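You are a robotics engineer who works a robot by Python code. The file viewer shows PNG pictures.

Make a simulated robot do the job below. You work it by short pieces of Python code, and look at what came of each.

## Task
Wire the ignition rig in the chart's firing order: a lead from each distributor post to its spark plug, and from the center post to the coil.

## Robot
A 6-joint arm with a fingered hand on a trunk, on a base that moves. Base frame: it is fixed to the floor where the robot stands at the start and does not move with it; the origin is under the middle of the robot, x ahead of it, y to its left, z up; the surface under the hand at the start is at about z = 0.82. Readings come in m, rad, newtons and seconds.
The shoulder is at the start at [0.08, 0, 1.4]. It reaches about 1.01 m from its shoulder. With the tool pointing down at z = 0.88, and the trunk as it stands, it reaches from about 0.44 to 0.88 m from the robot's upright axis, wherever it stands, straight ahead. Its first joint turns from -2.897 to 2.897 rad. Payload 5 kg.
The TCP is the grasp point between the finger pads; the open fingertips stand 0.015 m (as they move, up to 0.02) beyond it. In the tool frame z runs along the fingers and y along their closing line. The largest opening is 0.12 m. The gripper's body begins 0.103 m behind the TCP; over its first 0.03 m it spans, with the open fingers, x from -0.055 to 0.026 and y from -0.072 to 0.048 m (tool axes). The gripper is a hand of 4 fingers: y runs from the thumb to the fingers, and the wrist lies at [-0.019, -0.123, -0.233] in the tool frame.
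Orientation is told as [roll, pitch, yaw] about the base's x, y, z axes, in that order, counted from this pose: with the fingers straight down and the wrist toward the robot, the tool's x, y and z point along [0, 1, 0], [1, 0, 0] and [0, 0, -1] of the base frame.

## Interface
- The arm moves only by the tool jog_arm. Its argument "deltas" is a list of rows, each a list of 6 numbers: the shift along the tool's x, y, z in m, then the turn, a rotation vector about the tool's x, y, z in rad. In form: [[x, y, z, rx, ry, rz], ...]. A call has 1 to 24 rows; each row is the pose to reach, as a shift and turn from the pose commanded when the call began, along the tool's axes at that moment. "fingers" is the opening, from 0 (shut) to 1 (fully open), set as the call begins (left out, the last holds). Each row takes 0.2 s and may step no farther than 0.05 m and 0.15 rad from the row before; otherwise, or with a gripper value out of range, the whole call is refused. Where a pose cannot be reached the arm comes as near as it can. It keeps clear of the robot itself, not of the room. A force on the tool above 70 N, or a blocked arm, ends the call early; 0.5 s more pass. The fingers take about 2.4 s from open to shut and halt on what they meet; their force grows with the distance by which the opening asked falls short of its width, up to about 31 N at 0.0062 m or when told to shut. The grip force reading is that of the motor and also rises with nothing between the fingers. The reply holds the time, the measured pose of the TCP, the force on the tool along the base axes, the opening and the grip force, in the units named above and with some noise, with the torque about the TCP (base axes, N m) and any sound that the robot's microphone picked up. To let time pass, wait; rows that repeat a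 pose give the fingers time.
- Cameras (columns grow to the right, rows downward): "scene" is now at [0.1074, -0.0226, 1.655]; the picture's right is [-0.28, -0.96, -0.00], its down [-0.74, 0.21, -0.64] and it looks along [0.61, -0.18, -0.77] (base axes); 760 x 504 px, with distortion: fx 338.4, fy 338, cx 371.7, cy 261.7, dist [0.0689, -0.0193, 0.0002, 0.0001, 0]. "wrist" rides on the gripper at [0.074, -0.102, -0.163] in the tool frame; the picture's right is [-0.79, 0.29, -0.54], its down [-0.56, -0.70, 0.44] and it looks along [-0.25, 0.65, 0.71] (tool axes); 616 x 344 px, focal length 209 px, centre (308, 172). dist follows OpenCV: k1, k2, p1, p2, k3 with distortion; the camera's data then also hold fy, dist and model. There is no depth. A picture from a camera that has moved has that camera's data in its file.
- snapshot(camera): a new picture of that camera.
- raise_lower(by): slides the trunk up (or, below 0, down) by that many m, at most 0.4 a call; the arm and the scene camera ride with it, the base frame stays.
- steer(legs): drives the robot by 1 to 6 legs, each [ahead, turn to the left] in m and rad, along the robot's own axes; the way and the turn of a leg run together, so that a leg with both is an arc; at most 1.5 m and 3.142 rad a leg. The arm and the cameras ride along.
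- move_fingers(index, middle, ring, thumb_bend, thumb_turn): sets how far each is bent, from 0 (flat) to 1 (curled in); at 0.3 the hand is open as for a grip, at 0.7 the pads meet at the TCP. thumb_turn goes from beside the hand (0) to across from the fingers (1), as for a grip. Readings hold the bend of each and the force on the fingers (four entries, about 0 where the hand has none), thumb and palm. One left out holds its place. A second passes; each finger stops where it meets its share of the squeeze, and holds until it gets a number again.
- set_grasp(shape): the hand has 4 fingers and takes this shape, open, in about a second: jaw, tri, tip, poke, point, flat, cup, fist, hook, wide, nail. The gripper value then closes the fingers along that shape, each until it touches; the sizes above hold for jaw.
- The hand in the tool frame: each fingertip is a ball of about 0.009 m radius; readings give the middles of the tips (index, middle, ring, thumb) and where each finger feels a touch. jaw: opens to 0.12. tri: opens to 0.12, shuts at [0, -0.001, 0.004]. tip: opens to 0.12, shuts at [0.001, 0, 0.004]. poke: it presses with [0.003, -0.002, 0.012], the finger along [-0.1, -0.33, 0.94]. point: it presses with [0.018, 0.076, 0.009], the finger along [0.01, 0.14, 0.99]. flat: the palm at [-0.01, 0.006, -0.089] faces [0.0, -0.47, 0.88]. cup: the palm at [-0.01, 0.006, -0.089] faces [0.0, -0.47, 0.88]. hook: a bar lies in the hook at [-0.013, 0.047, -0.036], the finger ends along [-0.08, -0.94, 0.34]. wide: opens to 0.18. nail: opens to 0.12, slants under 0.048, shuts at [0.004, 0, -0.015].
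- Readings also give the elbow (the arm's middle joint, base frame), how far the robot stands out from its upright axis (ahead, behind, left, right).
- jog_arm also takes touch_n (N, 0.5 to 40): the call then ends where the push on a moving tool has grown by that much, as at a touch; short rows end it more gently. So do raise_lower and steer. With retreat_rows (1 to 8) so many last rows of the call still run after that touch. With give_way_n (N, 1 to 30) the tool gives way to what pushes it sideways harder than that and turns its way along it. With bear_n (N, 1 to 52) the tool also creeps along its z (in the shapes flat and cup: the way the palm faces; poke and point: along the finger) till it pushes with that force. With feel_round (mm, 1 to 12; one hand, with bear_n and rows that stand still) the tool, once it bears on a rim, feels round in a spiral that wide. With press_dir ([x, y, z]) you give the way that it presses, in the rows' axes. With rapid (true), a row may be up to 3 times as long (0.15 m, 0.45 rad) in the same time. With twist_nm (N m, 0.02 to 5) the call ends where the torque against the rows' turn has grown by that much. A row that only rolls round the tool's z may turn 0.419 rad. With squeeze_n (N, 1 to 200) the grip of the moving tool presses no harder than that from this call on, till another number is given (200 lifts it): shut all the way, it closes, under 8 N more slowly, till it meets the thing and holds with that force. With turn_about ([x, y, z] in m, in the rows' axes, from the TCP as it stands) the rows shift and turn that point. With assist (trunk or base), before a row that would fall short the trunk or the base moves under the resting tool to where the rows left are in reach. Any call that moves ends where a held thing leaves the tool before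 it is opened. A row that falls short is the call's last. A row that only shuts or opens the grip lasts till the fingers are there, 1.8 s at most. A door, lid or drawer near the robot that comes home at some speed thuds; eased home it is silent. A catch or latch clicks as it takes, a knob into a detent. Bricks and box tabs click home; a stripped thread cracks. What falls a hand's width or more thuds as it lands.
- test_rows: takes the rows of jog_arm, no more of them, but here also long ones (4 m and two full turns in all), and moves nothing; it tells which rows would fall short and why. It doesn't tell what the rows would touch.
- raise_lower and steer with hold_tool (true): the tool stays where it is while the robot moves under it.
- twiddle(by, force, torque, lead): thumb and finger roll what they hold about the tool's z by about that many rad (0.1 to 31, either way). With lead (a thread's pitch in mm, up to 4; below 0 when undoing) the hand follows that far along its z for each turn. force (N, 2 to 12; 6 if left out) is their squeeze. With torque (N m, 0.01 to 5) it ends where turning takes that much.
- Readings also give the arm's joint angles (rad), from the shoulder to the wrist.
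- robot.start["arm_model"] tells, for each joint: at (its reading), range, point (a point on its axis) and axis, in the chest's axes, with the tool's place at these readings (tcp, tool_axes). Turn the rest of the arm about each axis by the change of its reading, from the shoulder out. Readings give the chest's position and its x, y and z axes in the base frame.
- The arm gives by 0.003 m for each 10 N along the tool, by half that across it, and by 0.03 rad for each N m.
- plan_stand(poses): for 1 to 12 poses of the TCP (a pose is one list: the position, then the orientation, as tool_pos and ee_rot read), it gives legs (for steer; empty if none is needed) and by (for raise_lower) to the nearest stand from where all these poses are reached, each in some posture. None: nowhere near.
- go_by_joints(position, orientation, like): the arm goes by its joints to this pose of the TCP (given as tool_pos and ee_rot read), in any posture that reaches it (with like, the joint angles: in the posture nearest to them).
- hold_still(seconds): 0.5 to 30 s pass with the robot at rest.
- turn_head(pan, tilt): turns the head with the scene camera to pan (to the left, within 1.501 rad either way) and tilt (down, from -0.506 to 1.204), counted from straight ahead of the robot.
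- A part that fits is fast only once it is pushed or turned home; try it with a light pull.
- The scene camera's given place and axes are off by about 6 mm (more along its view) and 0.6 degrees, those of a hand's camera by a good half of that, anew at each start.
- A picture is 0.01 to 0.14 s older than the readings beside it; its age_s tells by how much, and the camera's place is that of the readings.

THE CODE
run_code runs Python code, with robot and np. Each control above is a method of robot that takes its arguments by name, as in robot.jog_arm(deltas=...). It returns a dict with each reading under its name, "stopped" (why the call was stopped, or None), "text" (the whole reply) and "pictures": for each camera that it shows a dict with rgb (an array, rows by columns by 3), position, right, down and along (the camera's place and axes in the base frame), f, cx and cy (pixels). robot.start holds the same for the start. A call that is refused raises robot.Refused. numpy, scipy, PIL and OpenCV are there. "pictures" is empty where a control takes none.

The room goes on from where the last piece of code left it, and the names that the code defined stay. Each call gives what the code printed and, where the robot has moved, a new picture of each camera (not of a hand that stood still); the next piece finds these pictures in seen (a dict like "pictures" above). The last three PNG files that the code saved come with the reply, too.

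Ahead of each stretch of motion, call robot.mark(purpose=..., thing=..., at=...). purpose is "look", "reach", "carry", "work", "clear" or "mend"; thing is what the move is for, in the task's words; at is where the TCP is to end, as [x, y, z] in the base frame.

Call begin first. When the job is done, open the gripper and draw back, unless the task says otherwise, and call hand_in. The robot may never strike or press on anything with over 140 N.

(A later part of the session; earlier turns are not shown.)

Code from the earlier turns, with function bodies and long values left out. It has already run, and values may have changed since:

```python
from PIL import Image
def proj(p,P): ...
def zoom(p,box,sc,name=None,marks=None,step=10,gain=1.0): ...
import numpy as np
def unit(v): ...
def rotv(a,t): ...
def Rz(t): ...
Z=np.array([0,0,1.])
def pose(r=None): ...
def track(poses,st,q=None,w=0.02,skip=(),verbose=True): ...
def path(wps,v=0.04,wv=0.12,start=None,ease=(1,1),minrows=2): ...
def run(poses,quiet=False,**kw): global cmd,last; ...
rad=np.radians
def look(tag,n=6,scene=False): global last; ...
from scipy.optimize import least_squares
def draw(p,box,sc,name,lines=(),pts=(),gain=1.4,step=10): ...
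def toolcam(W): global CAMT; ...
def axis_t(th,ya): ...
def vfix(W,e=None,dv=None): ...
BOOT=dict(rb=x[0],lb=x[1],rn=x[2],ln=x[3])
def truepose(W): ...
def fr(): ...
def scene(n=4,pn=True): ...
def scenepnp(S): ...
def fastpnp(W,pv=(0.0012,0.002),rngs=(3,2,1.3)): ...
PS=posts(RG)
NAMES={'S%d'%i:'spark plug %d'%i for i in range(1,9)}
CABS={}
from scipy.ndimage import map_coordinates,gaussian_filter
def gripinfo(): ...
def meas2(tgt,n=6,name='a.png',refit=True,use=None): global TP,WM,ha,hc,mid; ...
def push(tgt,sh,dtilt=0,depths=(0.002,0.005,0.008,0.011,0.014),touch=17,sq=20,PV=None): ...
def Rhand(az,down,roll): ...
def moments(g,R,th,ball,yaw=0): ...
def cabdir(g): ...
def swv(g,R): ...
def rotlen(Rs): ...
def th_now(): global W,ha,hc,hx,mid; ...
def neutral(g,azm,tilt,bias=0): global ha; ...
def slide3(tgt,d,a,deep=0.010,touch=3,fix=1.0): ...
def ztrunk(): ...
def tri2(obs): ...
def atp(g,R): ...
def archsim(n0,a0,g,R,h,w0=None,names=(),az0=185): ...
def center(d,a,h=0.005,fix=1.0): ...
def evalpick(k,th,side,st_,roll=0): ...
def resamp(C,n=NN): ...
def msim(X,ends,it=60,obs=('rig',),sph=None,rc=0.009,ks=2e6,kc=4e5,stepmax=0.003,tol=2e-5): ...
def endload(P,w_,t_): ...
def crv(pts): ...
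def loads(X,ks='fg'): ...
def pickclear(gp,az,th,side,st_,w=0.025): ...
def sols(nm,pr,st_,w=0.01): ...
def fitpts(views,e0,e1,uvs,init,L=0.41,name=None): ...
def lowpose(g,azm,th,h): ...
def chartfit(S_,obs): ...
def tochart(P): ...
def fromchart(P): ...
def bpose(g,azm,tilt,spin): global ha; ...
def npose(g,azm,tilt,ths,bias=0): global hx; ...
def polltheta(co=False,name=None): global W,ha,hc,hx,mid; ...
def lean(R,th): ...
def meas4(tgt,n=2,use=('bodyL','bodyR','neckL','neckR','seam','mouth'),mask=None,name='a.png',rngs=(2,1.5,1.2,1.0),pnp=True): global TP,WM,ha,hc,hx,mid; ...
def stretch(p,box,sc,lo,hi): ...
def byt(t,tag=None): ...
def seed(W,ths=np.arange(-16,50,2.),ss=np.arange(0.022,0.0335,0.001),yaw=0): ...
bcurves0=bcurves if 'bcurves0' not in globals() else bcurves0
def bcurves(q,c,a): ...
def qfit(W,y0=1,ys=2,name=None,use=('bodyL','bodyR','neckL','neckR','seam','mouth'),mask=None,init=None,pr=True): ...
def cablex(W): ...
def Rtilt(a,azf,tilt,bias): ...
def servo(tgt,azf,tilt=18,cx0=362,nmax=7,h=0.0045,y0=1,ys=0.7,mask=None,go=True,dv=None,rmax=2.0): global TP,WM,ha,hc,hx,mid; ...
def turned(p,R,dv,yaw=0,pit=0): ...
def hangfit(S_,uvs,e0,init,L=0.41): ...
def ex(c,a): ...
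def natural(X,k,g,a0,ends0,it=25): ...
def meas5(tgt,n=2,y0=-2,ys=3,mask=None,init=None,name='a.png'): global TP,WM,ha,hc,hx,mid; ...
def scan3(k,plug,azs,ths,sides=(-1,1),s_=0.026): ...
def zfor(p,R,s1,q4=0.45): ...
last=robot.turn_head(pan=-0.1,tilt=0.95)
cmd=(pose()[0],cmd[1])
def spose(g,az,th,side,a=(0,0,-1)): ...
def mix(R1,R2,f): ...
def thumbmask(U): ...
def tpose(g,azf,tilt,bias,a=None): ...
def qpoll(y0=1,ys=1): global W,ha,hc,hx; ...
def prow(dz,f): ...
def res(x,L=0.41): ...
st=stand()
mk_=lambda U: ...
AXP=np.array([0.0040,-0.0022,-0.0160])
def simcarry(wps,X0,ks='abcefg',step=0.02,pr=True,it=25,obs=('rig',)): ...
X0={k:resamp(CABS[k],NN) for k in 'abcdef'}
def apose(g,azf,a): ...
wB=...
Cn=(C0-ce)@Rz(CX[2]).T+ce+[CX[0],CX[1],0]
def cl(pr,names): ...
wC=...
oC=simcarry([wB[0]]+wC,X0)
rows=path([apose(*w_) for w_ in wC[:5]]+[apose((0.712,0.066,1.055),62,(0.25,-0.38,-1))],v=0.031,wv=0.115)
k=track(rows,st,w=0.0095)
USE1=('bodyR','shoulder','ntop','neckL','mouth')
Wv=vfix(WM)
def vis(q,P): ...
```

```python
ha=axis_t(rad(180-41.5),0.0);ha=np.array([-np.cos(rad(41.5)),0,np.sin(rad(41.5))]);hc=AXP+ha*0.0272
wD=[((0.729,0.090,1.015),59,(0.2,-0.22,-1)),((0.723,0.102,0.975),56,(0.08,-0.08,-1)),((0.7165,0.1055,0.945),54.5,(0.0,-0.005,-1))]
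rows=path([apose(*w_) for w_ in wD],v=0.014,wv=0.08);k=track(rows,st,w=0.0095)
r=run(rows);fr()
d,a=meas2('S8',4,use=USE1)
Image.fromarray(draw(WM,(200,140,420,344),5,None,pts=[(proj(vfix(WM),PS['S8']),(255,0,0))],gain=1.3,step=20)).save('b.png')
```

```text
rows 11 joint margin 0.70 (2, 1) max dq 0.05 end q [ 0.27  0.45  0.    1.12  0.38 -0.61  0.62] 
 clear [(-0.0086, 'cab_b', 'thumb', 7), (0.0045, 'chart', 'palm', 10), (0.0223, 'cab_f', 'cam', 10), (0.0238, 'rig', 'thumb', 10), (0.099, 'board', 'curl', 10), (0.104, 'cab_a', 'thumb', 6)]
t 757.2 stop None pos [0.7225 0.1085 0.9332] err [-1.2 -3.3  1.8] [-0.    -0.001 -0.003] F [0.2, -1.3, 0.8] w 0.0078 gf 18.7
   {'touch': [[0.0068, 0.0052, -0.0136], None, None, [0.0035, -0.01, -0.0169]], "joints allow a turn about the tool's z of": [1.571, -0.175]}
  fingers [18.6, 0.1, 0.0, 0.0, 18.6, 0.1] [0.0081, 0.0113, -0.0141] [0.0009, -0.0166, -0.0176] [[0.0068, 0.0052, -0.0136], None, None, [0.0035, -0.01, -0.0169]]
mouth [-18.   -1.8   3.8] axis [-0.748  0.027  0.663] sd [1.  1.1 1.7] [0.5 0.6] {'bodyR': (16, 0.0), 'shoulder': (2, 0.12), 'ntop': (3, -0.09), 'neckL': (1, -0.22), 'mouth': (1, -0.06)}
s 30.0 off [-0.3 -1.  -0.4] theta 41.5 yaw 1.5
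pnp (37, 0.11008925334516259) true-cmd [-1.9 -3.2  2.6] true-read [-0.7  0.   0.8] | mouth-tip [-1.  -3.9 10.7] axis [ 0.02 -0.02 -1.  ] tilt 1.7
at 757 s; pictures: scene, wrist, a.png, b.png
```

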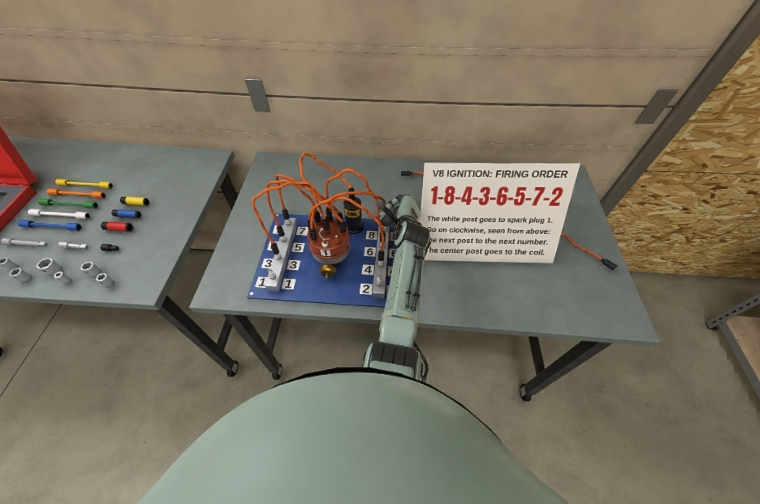

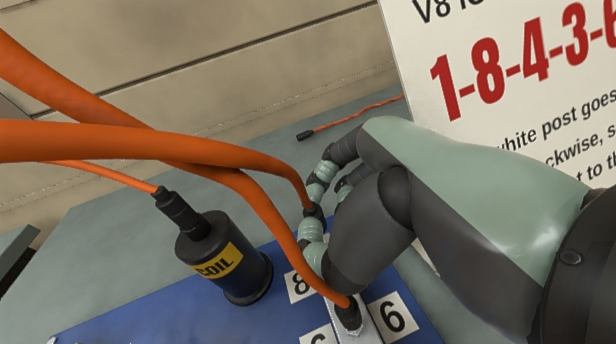

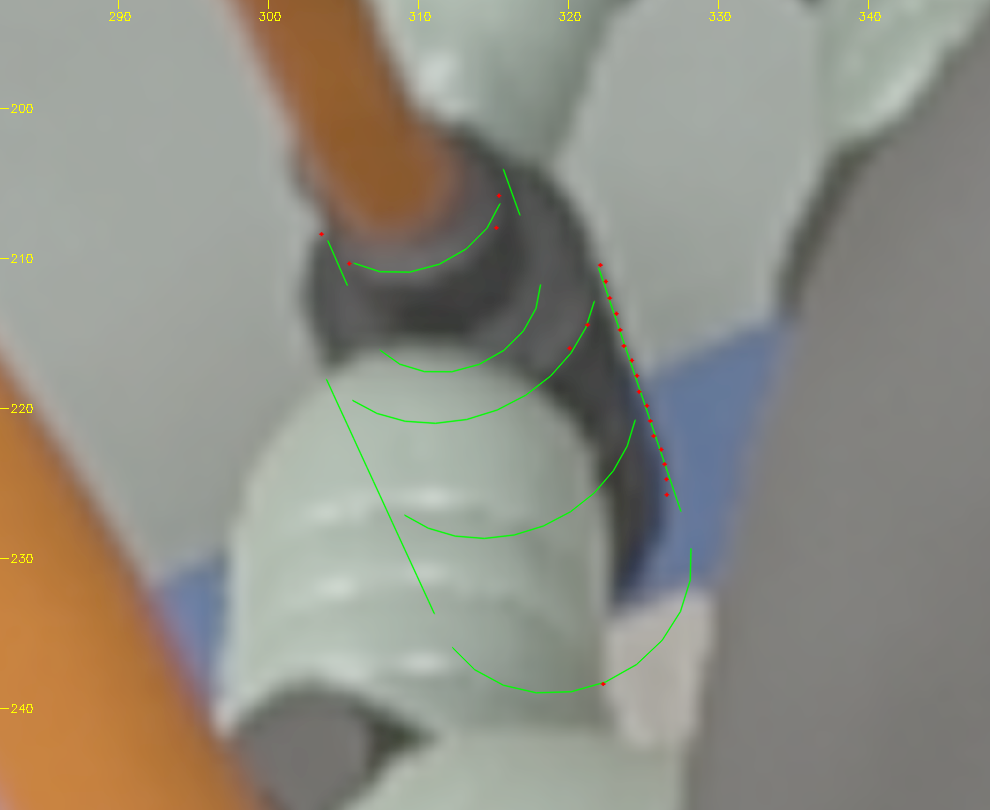

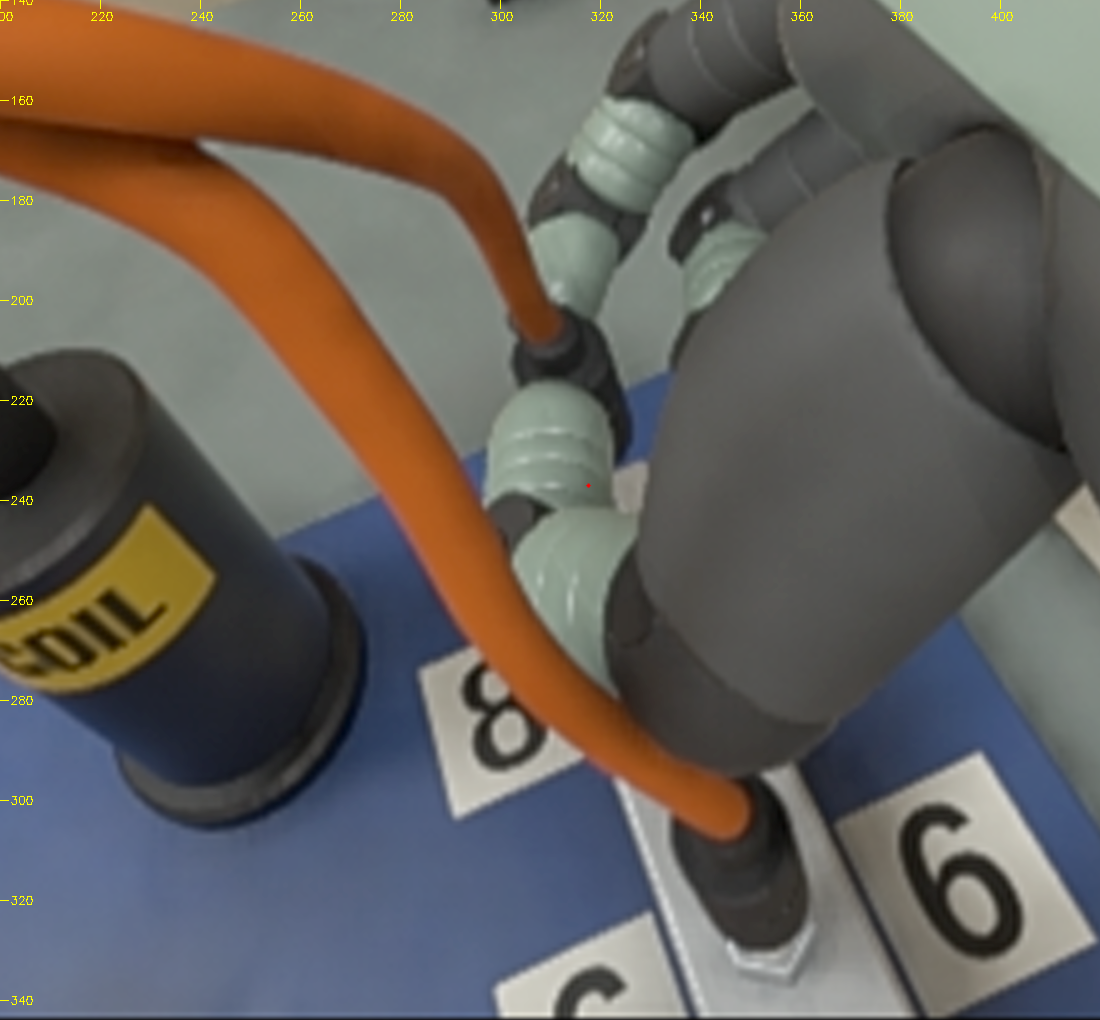

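```python
print(BOOT)
W=look('s8a',12);WM=W;print(fastpnp(W),np.round(W['dv']*1000,1));TP=truepose(W)
zoom(W,(292,190,340,244),19,'a.png',gain=2.2,step=4);print(last['fingertips'],last['touch'])
```

```text
{'rb': np.float64(0.008718879499080399), 'lb': np.float64(0.0322252662199619), 'rn': np.float64(0.005381422176993495), 'ln': np.float64(0.01011969731544572)}
(37, 0.11983734368836757) [-0.3 -1.2 -0.2  0.5 -0.6 -0.8]
[[0.0081, 0.0113, -0.0141], [-0.0109, -0.0021, -0.0695], [-0.0331, -0.0048, -0.0784], [0.0009, -0.0166, -0.0176]] [[0.0068, 0.0052, -0.0136], None, None, [0.0035, -0.01, -0.0169]]
at 758 s; pictures: a.png
```

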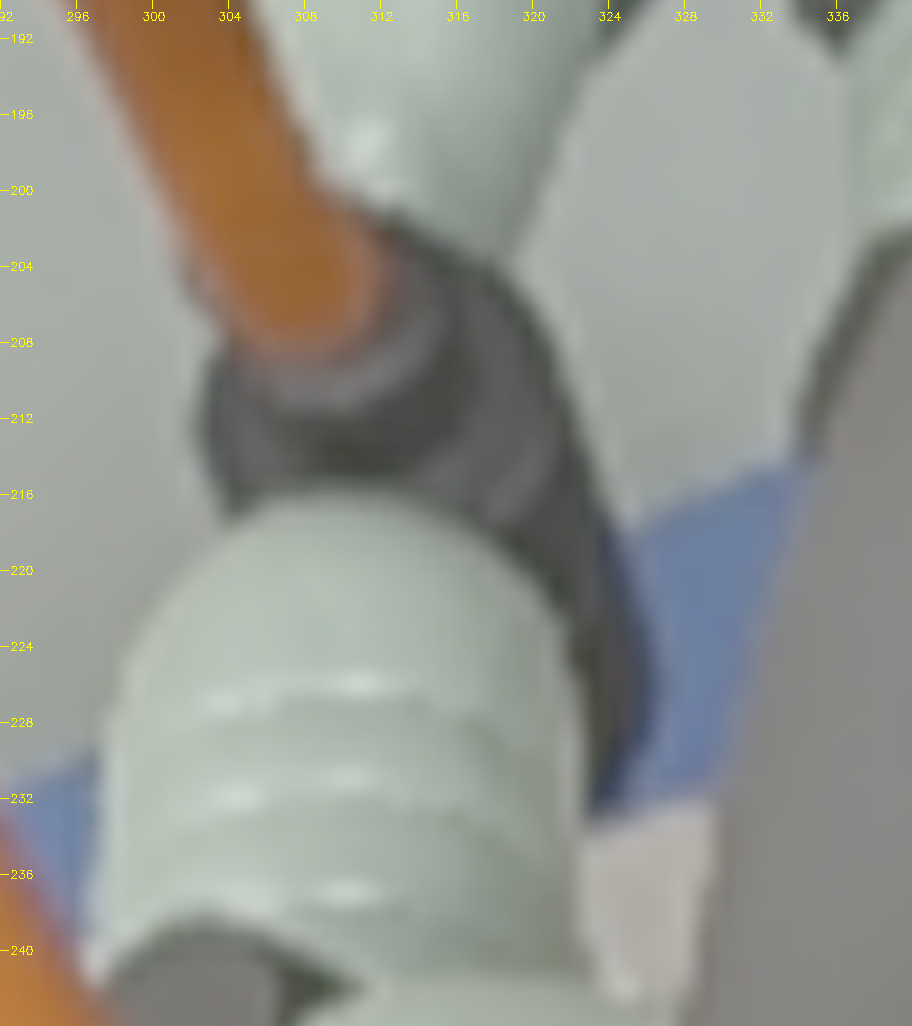

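```python
def ocurves(q,c,a,n=28):
    B=BOOT;v=q['position']-(c-a*0.025);e1=unit(v-a*(v@a));e2=np.cross(a,e1);out=bcurves0(q,c,a)
    def arc(s_,r_,t): t=np.radians(t)[:,None];return c-a*s_+r_*(np.cos(t)*e1+np.sin(t)*e2)
    out['mouth']=arc(0,B['rb'],np.linspace(-80,80,21));out['sfar']=arc(B['lb'],B['rb'],np.r_[np.linspace(88,140,7),np.linspace(220,272,7)]);out['nfar']=arc(B['lb']+B['ln'],B['rn'],np.r_[np.linspace(90,130,4),np.linspace(230,270,4)])
    out['ntop']=arc(B['lb']+B['ln'],B['rn'],np.linspace(-70,70,11));return out
def outfit(W,c0,a0,mask,extra=None,sp=0.002,sa=0.15,rngs=(1.6,1.2,1.0),name='a.png',use=('bodyL','bodyR','mouth','sfar','nfar','ntop','shoulder'),bias=0.15):
    q=toolcam(W);G=W['rgb'].astype(float).mean(2);G=255*(G/255)**0.8
    a_0=unit(a0);u=unit(np.cross(a_0,[0.3,0.2,0.93]));v=np.cross(a_0,u)
    def fn(x): a=unit(a_0+x[3]*u+x[4]*v);return x[:3]+a*0.025,a
    x0=np.r_[c0-a_0*0.025,0,0];x=x0.copy()
    for rg in rngs:
        c,a=fn(x);C=ocurves(q,c,a);obs={}
        for k in use:
            s_={'mouth':0,'sfar':BOOT['lb'],'shoulder':BOOT['lb'],'nfar':BOOT['lb']+BOOT['ln'],'ntop':BOOT['lb']+BOOT['ln']}.get(k)
            U=proj(q,C[k])
            if s_ is None: T=np.gradient(U,axis=0);cen=proj(q,c-a*0.016)
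            else: T=proj(q,C[k]+np.cross(a,C[k]-(c-a*s_))*0.01)-U;cen=proj(q,c-a*s_)
            Nn=np.c_[T[:,1],-T[:,0]];Nn/=np.linalg.norm(Nn,axis=1)[:,None];Nn*=np.sign(((U-cen)*Nn).sum(1))[:,None]
            ts=np.arange(-rg-0.5,rg+0.51,0.1);P=U[:,None]+ts[None,:,None]*Nn[:,None];I=map_coordinates(G,[P[...,1],P[...,0]],order=3,mode='nearest');dI=I[:,10:]-I[:,:-10]
            inner=k in('ntop','shoulder');sc_=-dI if inner else dI;j=sc_.argmax(1);ok=(j>0)&(j<sc_.shape[1]-1)&(sc_.max(1)>(3 if inner else 6))&~mask(U)
            obs[k]=(U+ts[5:-5][j][:,None]*Nn,Nn,ok,0 if inner else bias)
        def res(x):
            c,a=fn(x);C=ocurves(q,c,a)
            return np.concatenate([((((proj(q,C[k])-E)*Nn).sum(1)-b)/0.25)[ok] for k,(E,Nn,ok,b) in obs.items()]+[(x-x0)/np.r_[[sp]*3,[sa]*2],np.array(extra(c,a) if extra else [])])
        o=least_squares(res,x,x_scale=[.001]*3+[.04]*2,loss='cauchy',f_scale=1.5);x=o.x
    c,a=fn(x);sd=np.sqrt(np.diag(np.linalg.inv(o.jac.T@o.jac)));C=ocurves(q,c,a)
    print('mouth',np.round(c*1000,1),'axis',np.round(a,3),'sd',np.round(sd[:3]*1000,1),np.round(np.degrees(sd[3:]),1),{k:(int(ok.sum()),round(float(np.mean(((proj(q,C[k])-E)*Nn).sum(1)[ok])),2)) for k,(E,Nn,ok,b) in obs.items() if ok.any()})
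    if name:
        m=proj(q,c-a*0.02);draw(W,(m[0]-25,m[1]-25,m[0]+25,m[1]+25),18,name,pts=[(proj(q,C[k]),(0,255,0)) for k in use]+[(E[ok],(255,0,0)) for E,Nn,ok,b in obs.values() if ok.any()],gain=2.0)
    return c,a
def tmask(U,cx=310,cy=228.5,r=13.3): return (np.hypot(U[:,0]-cx,U[:,1]-cy)<r)|((U[:,1]>cy)&(np.abs(U[:,0]-cx)<r))
ft=np.array(last['fingertips']);mid=(ft[0]*10.5+ft[3]*9)/19.5;print(mid)
a0_=unit([-0.74,0.13,0.66]);ex=lambda c,a:[((c-a*0.026)[1]-mid[1])/0.0005,((c-mid)@a-0.027)/0.0008]
c1,a1=outfit(W,AXP+a0_*0.027,a0_,tmask,extra=ex);hc,ha=c1,a1;gripinfo()
m=TP[0]+TP[1]@hc;print('mouth-tip',np.round((m-PS['S8'])*1000,1),TP[1]@ha)
```

```text
[ 0.0048 -0.0016 -0.0157]
mouth [-14.8   1.5   3.1] axis [-0.697  0.142  0.702] sd [0.3 0.4 0.5] [0.3 0.2] {'bodyR': (18, 0.14), 'mouth': (8, 0.04), 'sfar': (14, 0.11), 'nfar': (7, 0.06), 'ntop': (10, 0.08), 'shoulder': (4, 0.12)}
s 27.3 off [-0.5 -0.8 -0.4] theta 45.2 yaw 8.2
mouth-tip [ 2.5 -4.5 13.7] [ 0.1531 -0.0355 -0.9876]
at 758 s; pictures: a.png
```

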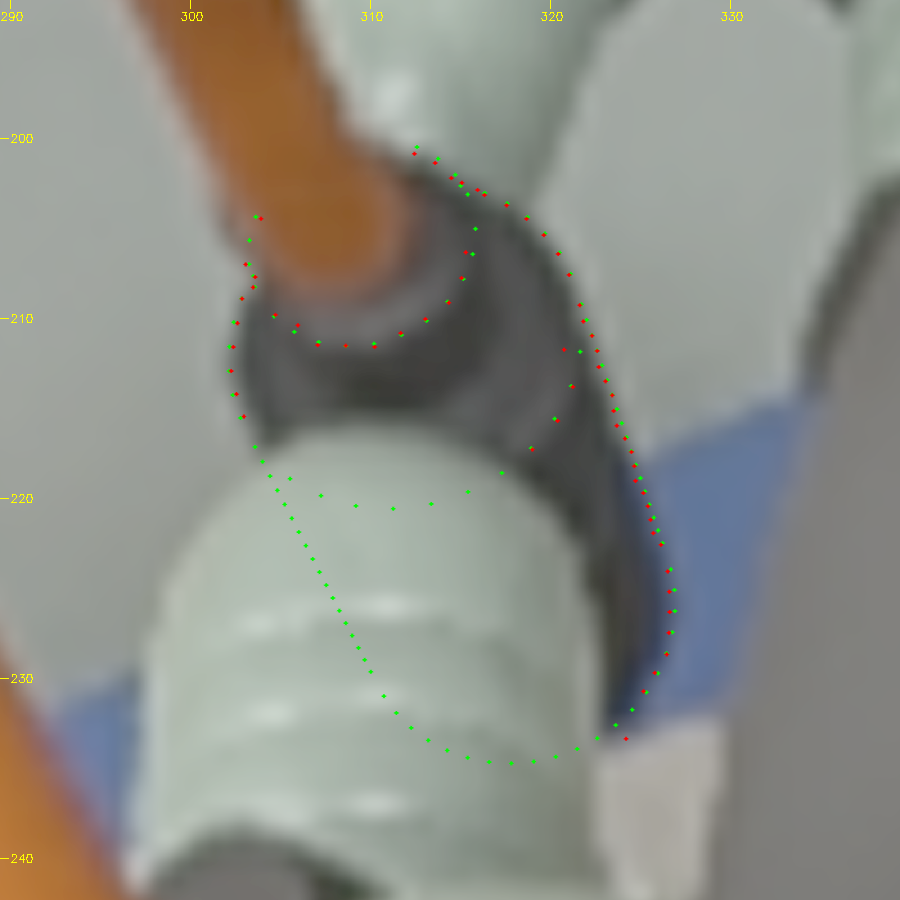

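```python
p0,Rk=cmd;aw=TP[1]@ha;axr=np.cross(aw,-Z);ang=np.arcsin(np.linalg.norm(axr));axr=unit(axr)
for fz in (0,0.3,0.6,1.0):
    o=[]
    for daz in (0,-4,-8,-12):
        Rn=Rz(rad(daz))@rotv(axr,ang*fz)@TP[1];v=[]
        for z in (0.030,0.020,0.009):
            v.append(cl((PS['S8']+[0,0,z]-Rn@AXP,Rn),('chart','cab_b','rig')))
        o.append((daz,np.round(np.min(v,0)*1000).astype(int).tolist()))
    print(fz,o)
print('now',np.round(np.array(cl(TP,('chart','cab_b','rig')))*1000))
S=scene(6);scenepnp(S);Sv=vfix(S)
Image.fromarray(draw(S,(340,150,480,290),7,None,lines=[(proj(Sv,resamp(Cn,200)),(0,255,0)),(proj(Sv,CABS['b']),(0,255,0))],gain=1.2)).save('a.png')
```

```text
0 [(0, [4, -7, 3]), (-4, [6, -10, 4]), (-8, [9, -12, 4]), (-12, [13, -16, 4])]
0.3 [(0, [3, -5, 4]), (-4, [6, -8, 4]), (-8, [9, -10, 4]), (-12, [13, -14, 4])]
0.6 [(0, [3, -4, 5]), (-4, [5, -7, 5]), (-8, [8, -9, 5]), (-12, [12, -12, 5])]
1.0 [(0, [3, -2, 4]), (-4, [5, -4, 4]), (-8, [8, -6, 4]), (-12, [12, -10, 4])]
now [ 3. -8. 24.]
at 758 s; pictures: a.png
```

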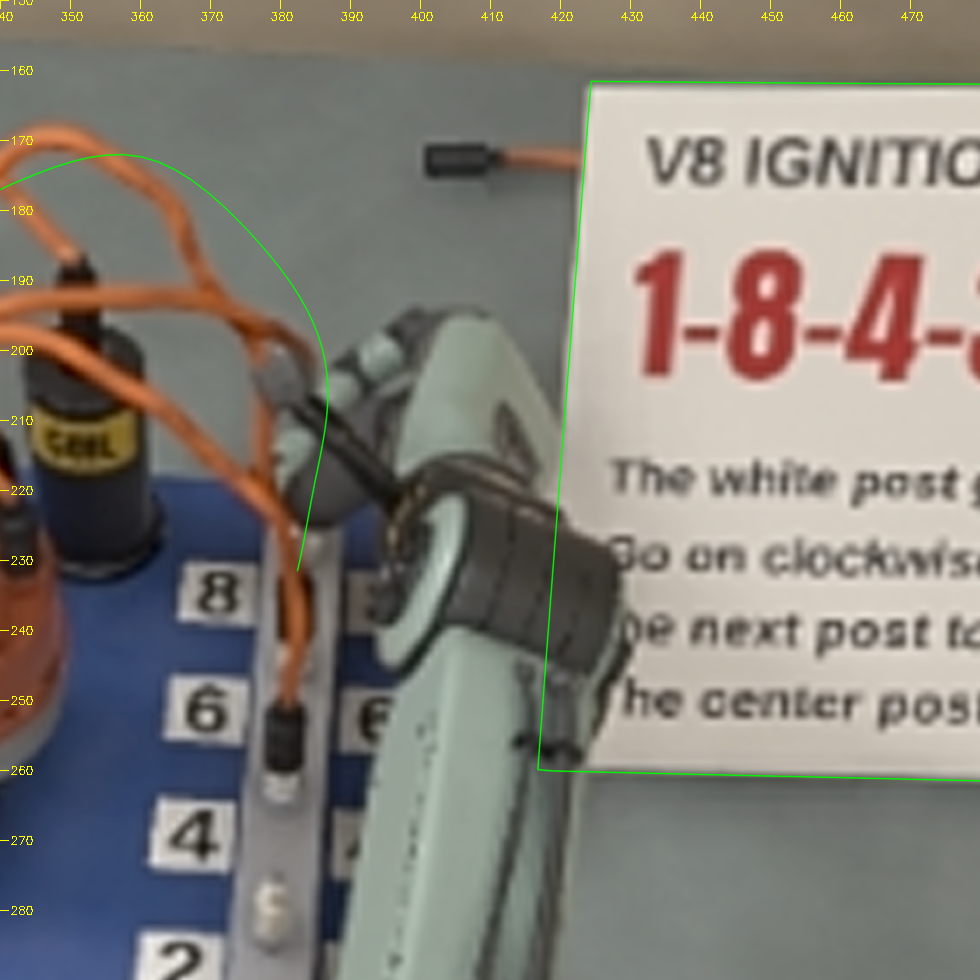

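```python
def m6(tgt,n=6,mask=tmask,s0=0.027,name='a.png',init=None):
    global hc,ha,TP,WM,mid
    W=look('m6'+tgt,n);WM=W;nn=fastpnp(W);TP=truepose(W);ft=np.array(last['fingertips']);mid=(ft[0]*10.5+ft[3]*9)/19.5
    ex=lambda c,a:[((c-a*0.026)[1]-mid[1]+0.0003)/0.0005,((c-mid)@a-s0)/0.0008]
    c0,a0=init or (hc,ha);hc,ha=outfit(W,c0,a0,mask,extra=ex,name=name);gripinfo()
    d=TP[0]+TP[1]@hc-PS[tgt];a=TP[1]@ha
    print('pnp',nn,np.round(W['dv']*1000,1),'true-cmd',np.round((TP[0]-cmd[0])*1000,1),'true-read',np.round((TP[0]-pose()[0])*1000,1),'| mouth-tip',np.round(d*1000,1),'axis',np.round(a,2),'tilt %.1f'%np.degrees(np.arccos(-a[2])));return d,a
Rn=Rz(rad(-4))@rotv(axr,ang)@Rk;off=TP[0]+TP[1]@hc-(p0+Rk@hc)
pn=PS['S8']+[0,0,0.006]-off*0.7-Rn@hc
r=run(path([(pn,Rn)],v=0.006,wv=0.06));fr()
d,a=m6('S8')
Image.fromarray(draw(WM,(200,140,420,344),5,None,pts=[(proj(vfix(WM),PS['S8']),(255,0,0))],gain=1.3,step=20)).save('b.png')
```

```text
t 759.7 stop None pos [0.7215 0.1118 0.9245] err [-1.6 -2.6  0.4] [ 0.007 -0.002 -0.006] F [-1.0, -2.6, -0.8] w 0.0076 gf 18.8
   {'touch': [[0.0061, 0.0059, -0.0144], None, None, [0.0027, -0.0095, -0.017]], "joints allow a turn about the tool's z of": [1.222, -0.349]}
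  fingers [18.1, 0.0, 0.0, 0.1, 18.3, 0.1] [0.0081, 0.0113, -0.0141] [0.0009, -0.0166, -0.0176] [[0.0061, 0.0059, -0.0144], None, None, [0.0027, -0.0095, -0.017]]
mouth [-14.8   1.9   2.9] axis [-0.689  0.159  0.707] sd [0.2 0.3 0.5] [0.3 0.2] {'bodyR': (18, 0.16), 'mouth': (9, 0.1), 'sfar': (14, 0.1), 'nfar': (6, 0.08), 'ntop': (11, 0.04), 'shoulder': (3, -0.06)}
s 27.2 off [-0.8 -0.8 -0.6] theta 45.7 yaw 9.2
pnp (33, 0.08366761952059157) [ 0.3  0.4 -0.6 -0.8 -0.2  0.1] true-cmd [-2.3 -2.5  1.9] true-read [-0.7  0.2  1.5] | mouth-tip [-0.6 -0.5  6. ] axis [ 0.02  0.   -1.  ] tilt 1.3
at 760 s; pictures: scene, wrist, a.png, b.png
```

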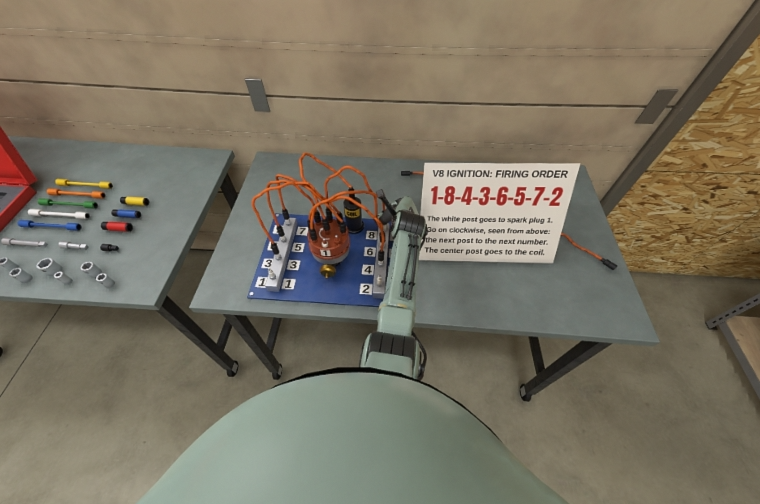

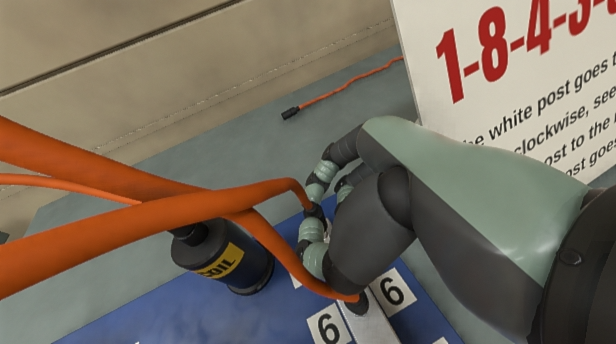

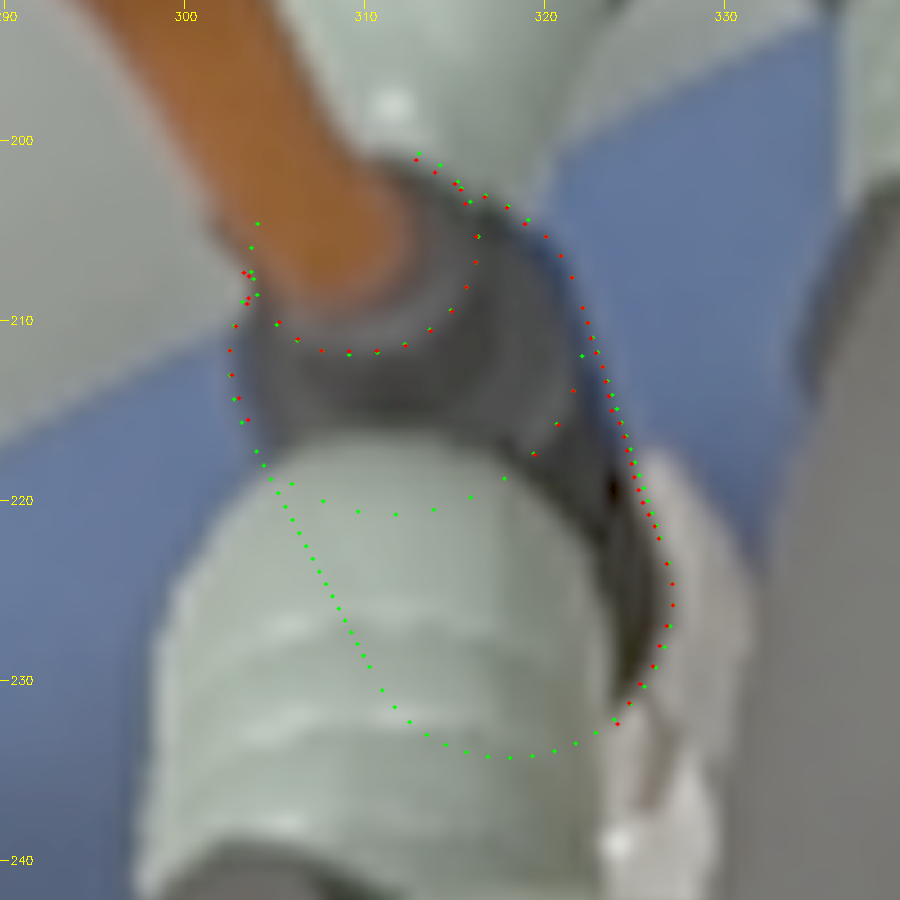

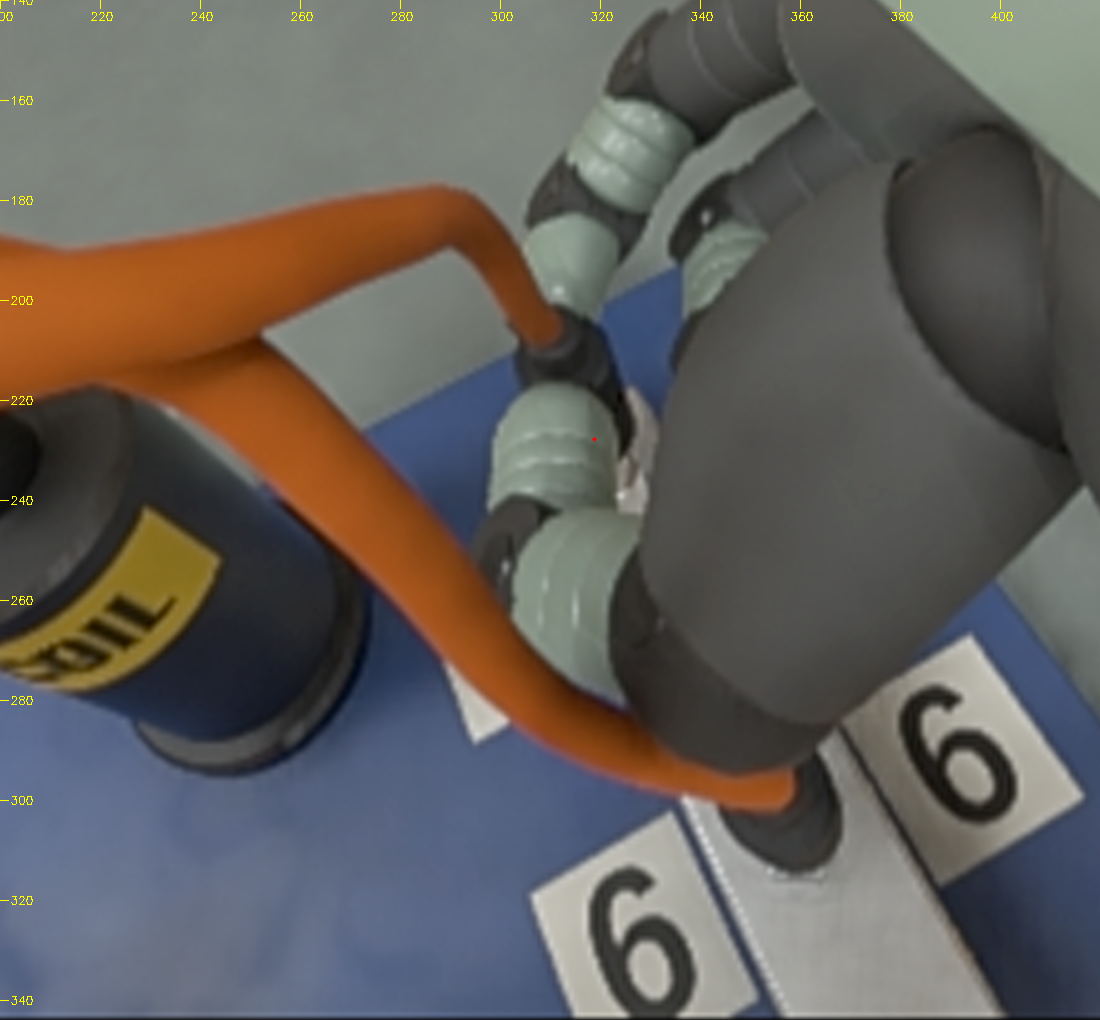

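```python
p0,Rk=cmd;m0=p0+Rk@hc-d
robot.mark(purpose="work",thing="lead boot onto "+NAMES['S8'],at=list(map(float,p0-d-[0,0,0.018])))
rows=[]
for z,f in ((0.004,0.1),(0.0015,0.1),(-0.0005,0.1),(-0.0025,0.2),(-0.005,0.5),(-0.0075,0.8),(-0.010,1)):
    R=Rz(rad(3)*f)@Rk;rows.append((m0+[0,0,z]-R@hc,R))
r=run(rows,touch_n=4);fr()
d,a=m6('S8')
Image.fromarray(draw(WM,(200,140,420,344),5,None,pts=[(proj(vfix(WM),PS['S8']),(255,0,0))],gain=1.3,step=20)).save('b.png')
```

```text
t 762.2 stop stopped in row 7: the force on the tool changed by as much as was asked; the commanded pose now lies on the row's line, as far along as the tool got pos [0.7205 0.1121 0.9137] err [0. 0. 0.] [0. 0. 0.] F [0.0, -1.0, -0.5] w 0.0076 gf 19.0
   {'touch': [[0.0064, 0.0058, -0.0145], None, None, [0.0033, -0.0092, -0.0156]], "joints allow a turn about the tool's z of": [1.222, -0.349], 'stopped in row 7': "the force on the tool changed by as much as was asked; the commanded pose now lies on the row's line, as far along as the tool got"}
  fingers [18.3, 0.1, 0.0, 0.0, 18.8, 0.1] [0.0081, 0.0113, -0.0141] [0.0009, -0.0166, -0.0176] [[0.0064, 0.0058, -0.0145], None, None, [0.0033, -0.0092, -0.0156]]
mouth [-14.5   0.8   2.9] axis [-0.688  0.134  0.714] sd [0.3 0.4 0.5] [0.4 0.2] {'bodyR': (18, 0.13), 'mouth': (8, 0.03), 'sfar': (13, 0.11), 'nfar': (7, -0.16), 'ntop': (11, 0.02), 'shoulder': (4, 0.01)}
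s 26.9 off [-0.8 -1.2 -0.5] theta 46.1 yaw 7.7
pnp (38, 0.10860161735869994) [-0.5 -0.9  1.6  1.5  2.1 -1.6] true-cmd [-0.   0.3  0.9] true-read [-0.   0.3  0.9] | mouth-tip [-1.3  0.5 -5. ] axis [ 0.    0.02 -1.  ] tilt 1.0
at 762 s; pictures: scene, wrist, a.png, b.png
```

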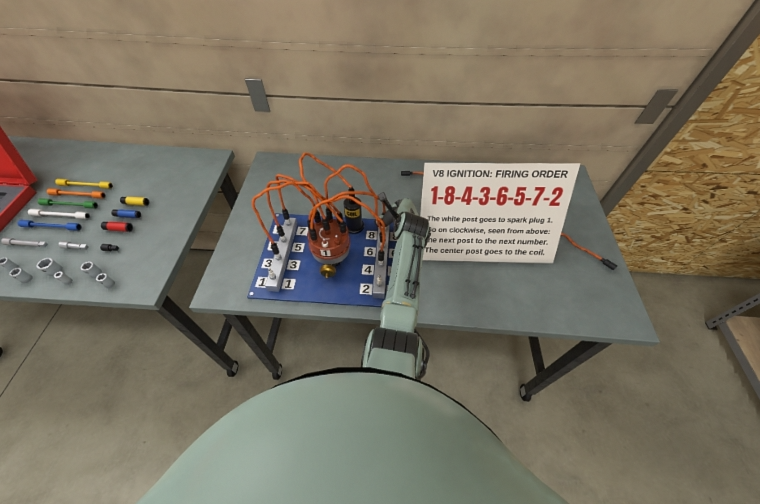

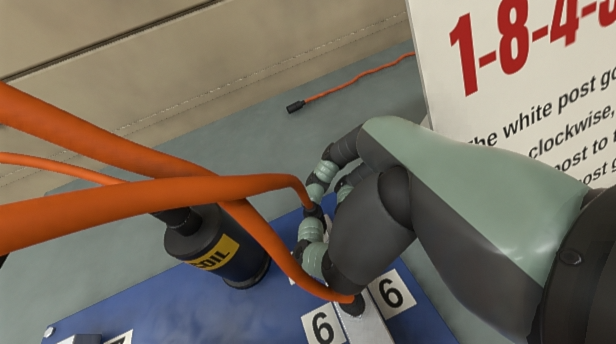

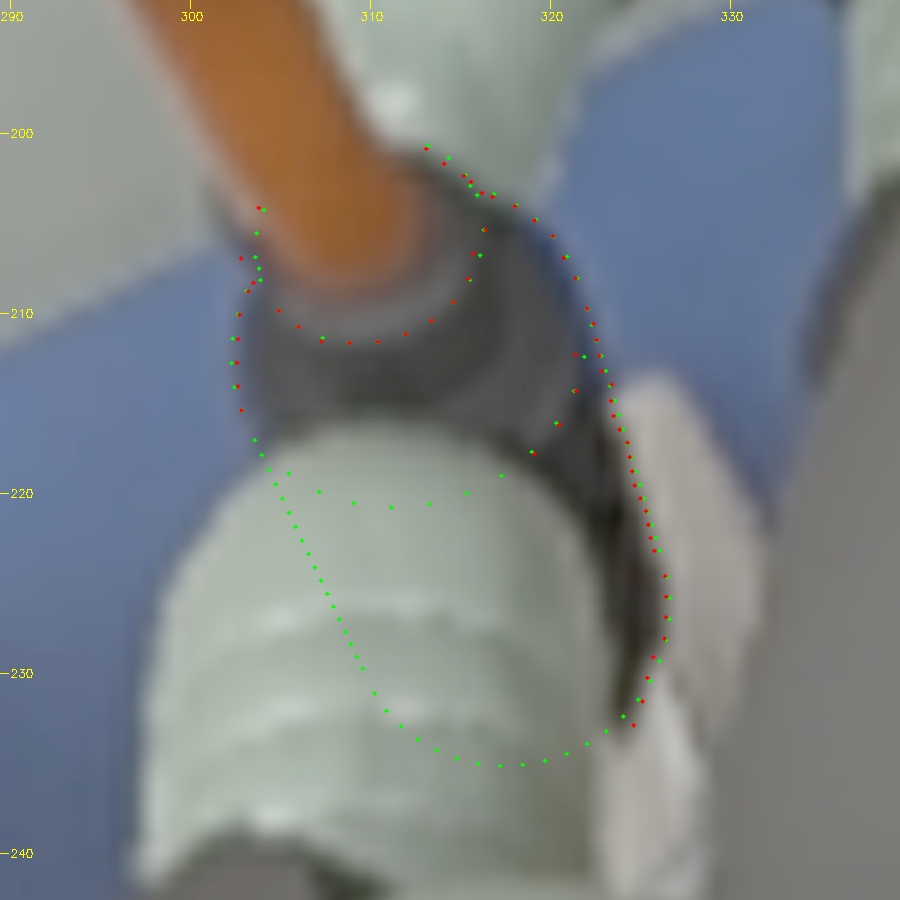

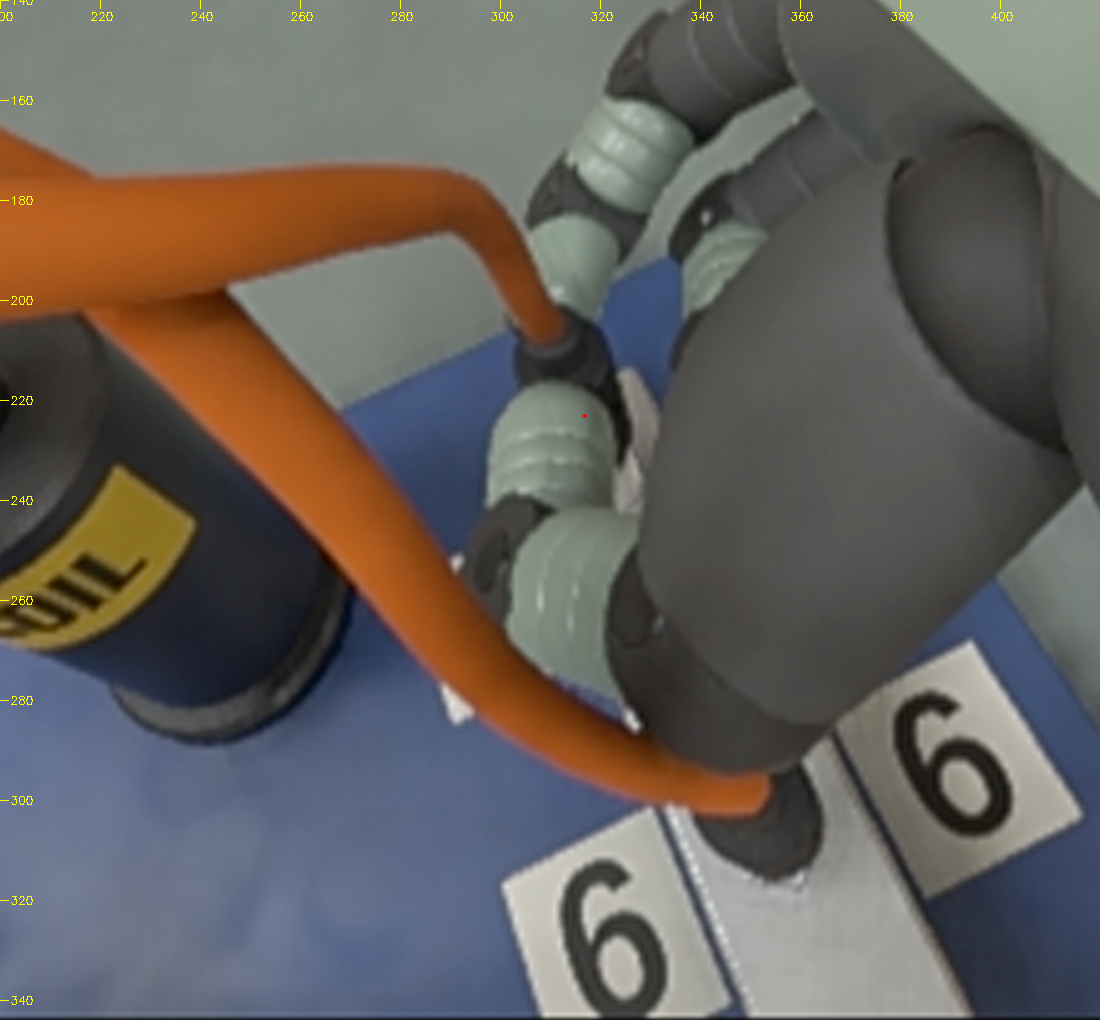

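```python
mid=AXP.copy()
r=push('S8',(0.0005,0,0),0,depths=(.003,.006,.009,.012,.015,.018),touch=18,sq=22)
d,a=m6('S8')
Image.fromarray(draw(WM,(200,140,420,344),5,None,pts=[(proj(vfix(WM),PS['S8']),(255,0,0))],gain=1.3,step=20)).save('b.png')
```

```text
t 763.9 stop None pos [0.7246 0.1093 0.9083] err [ 3.6 -2.8 12.6] [-0.    -0.007 -0.003] F [3.9, -0.5, 16.8] w 0.009 gf 21.9
   {'touch': [[0.0037, 0.0053, -0.0134], None, None, [0.003, -0.01, -0.0161]], "joints allow a turn about the tool's z of": [1.047, -0.349]}
  fingers [28.9, 0.1, 0.0, 0.0, 27.0, 0.0] [0.0051, 0.0112, -0.0139] [0.0031, -0.0176, -0.0182] [[0.0037, 0.0053, -0.0134], None, None, [0.003, -0.01, -0.0161]]
HEARD []
mouth [-15.4  -2.5   2.3] axis [-0.715  0.012  0.699] sd [0.2 0.3 0.5] [0.3 0.2] {'bodyL': (1, -0.0), 'bodyR': (18, 0.12), 'mouth': (8, 0.15), 'sfar': (13, 0.1), 'nfar': (8, 0.21), 'ntop': (10, -0.01), 'shoulder': (3, -0.14)}
s 26.7 off [-0.5 -0.7 -0.5] theta 44.4 yaw 0.7
pnp (37, 0.120522808301384) [-0.6 -0.4 -1.1  0.1  1.   0.6] true-cmd [ 3.4 -1.  13.9] true-read [-0.2  1.8  1.3] | mouth-tip [-0.6  0.3 -9.8] axis [-0.1   0.07 -0.99] tilt 7.3
at 764 s; pictures: scene, wrist, a.png, b.png
```

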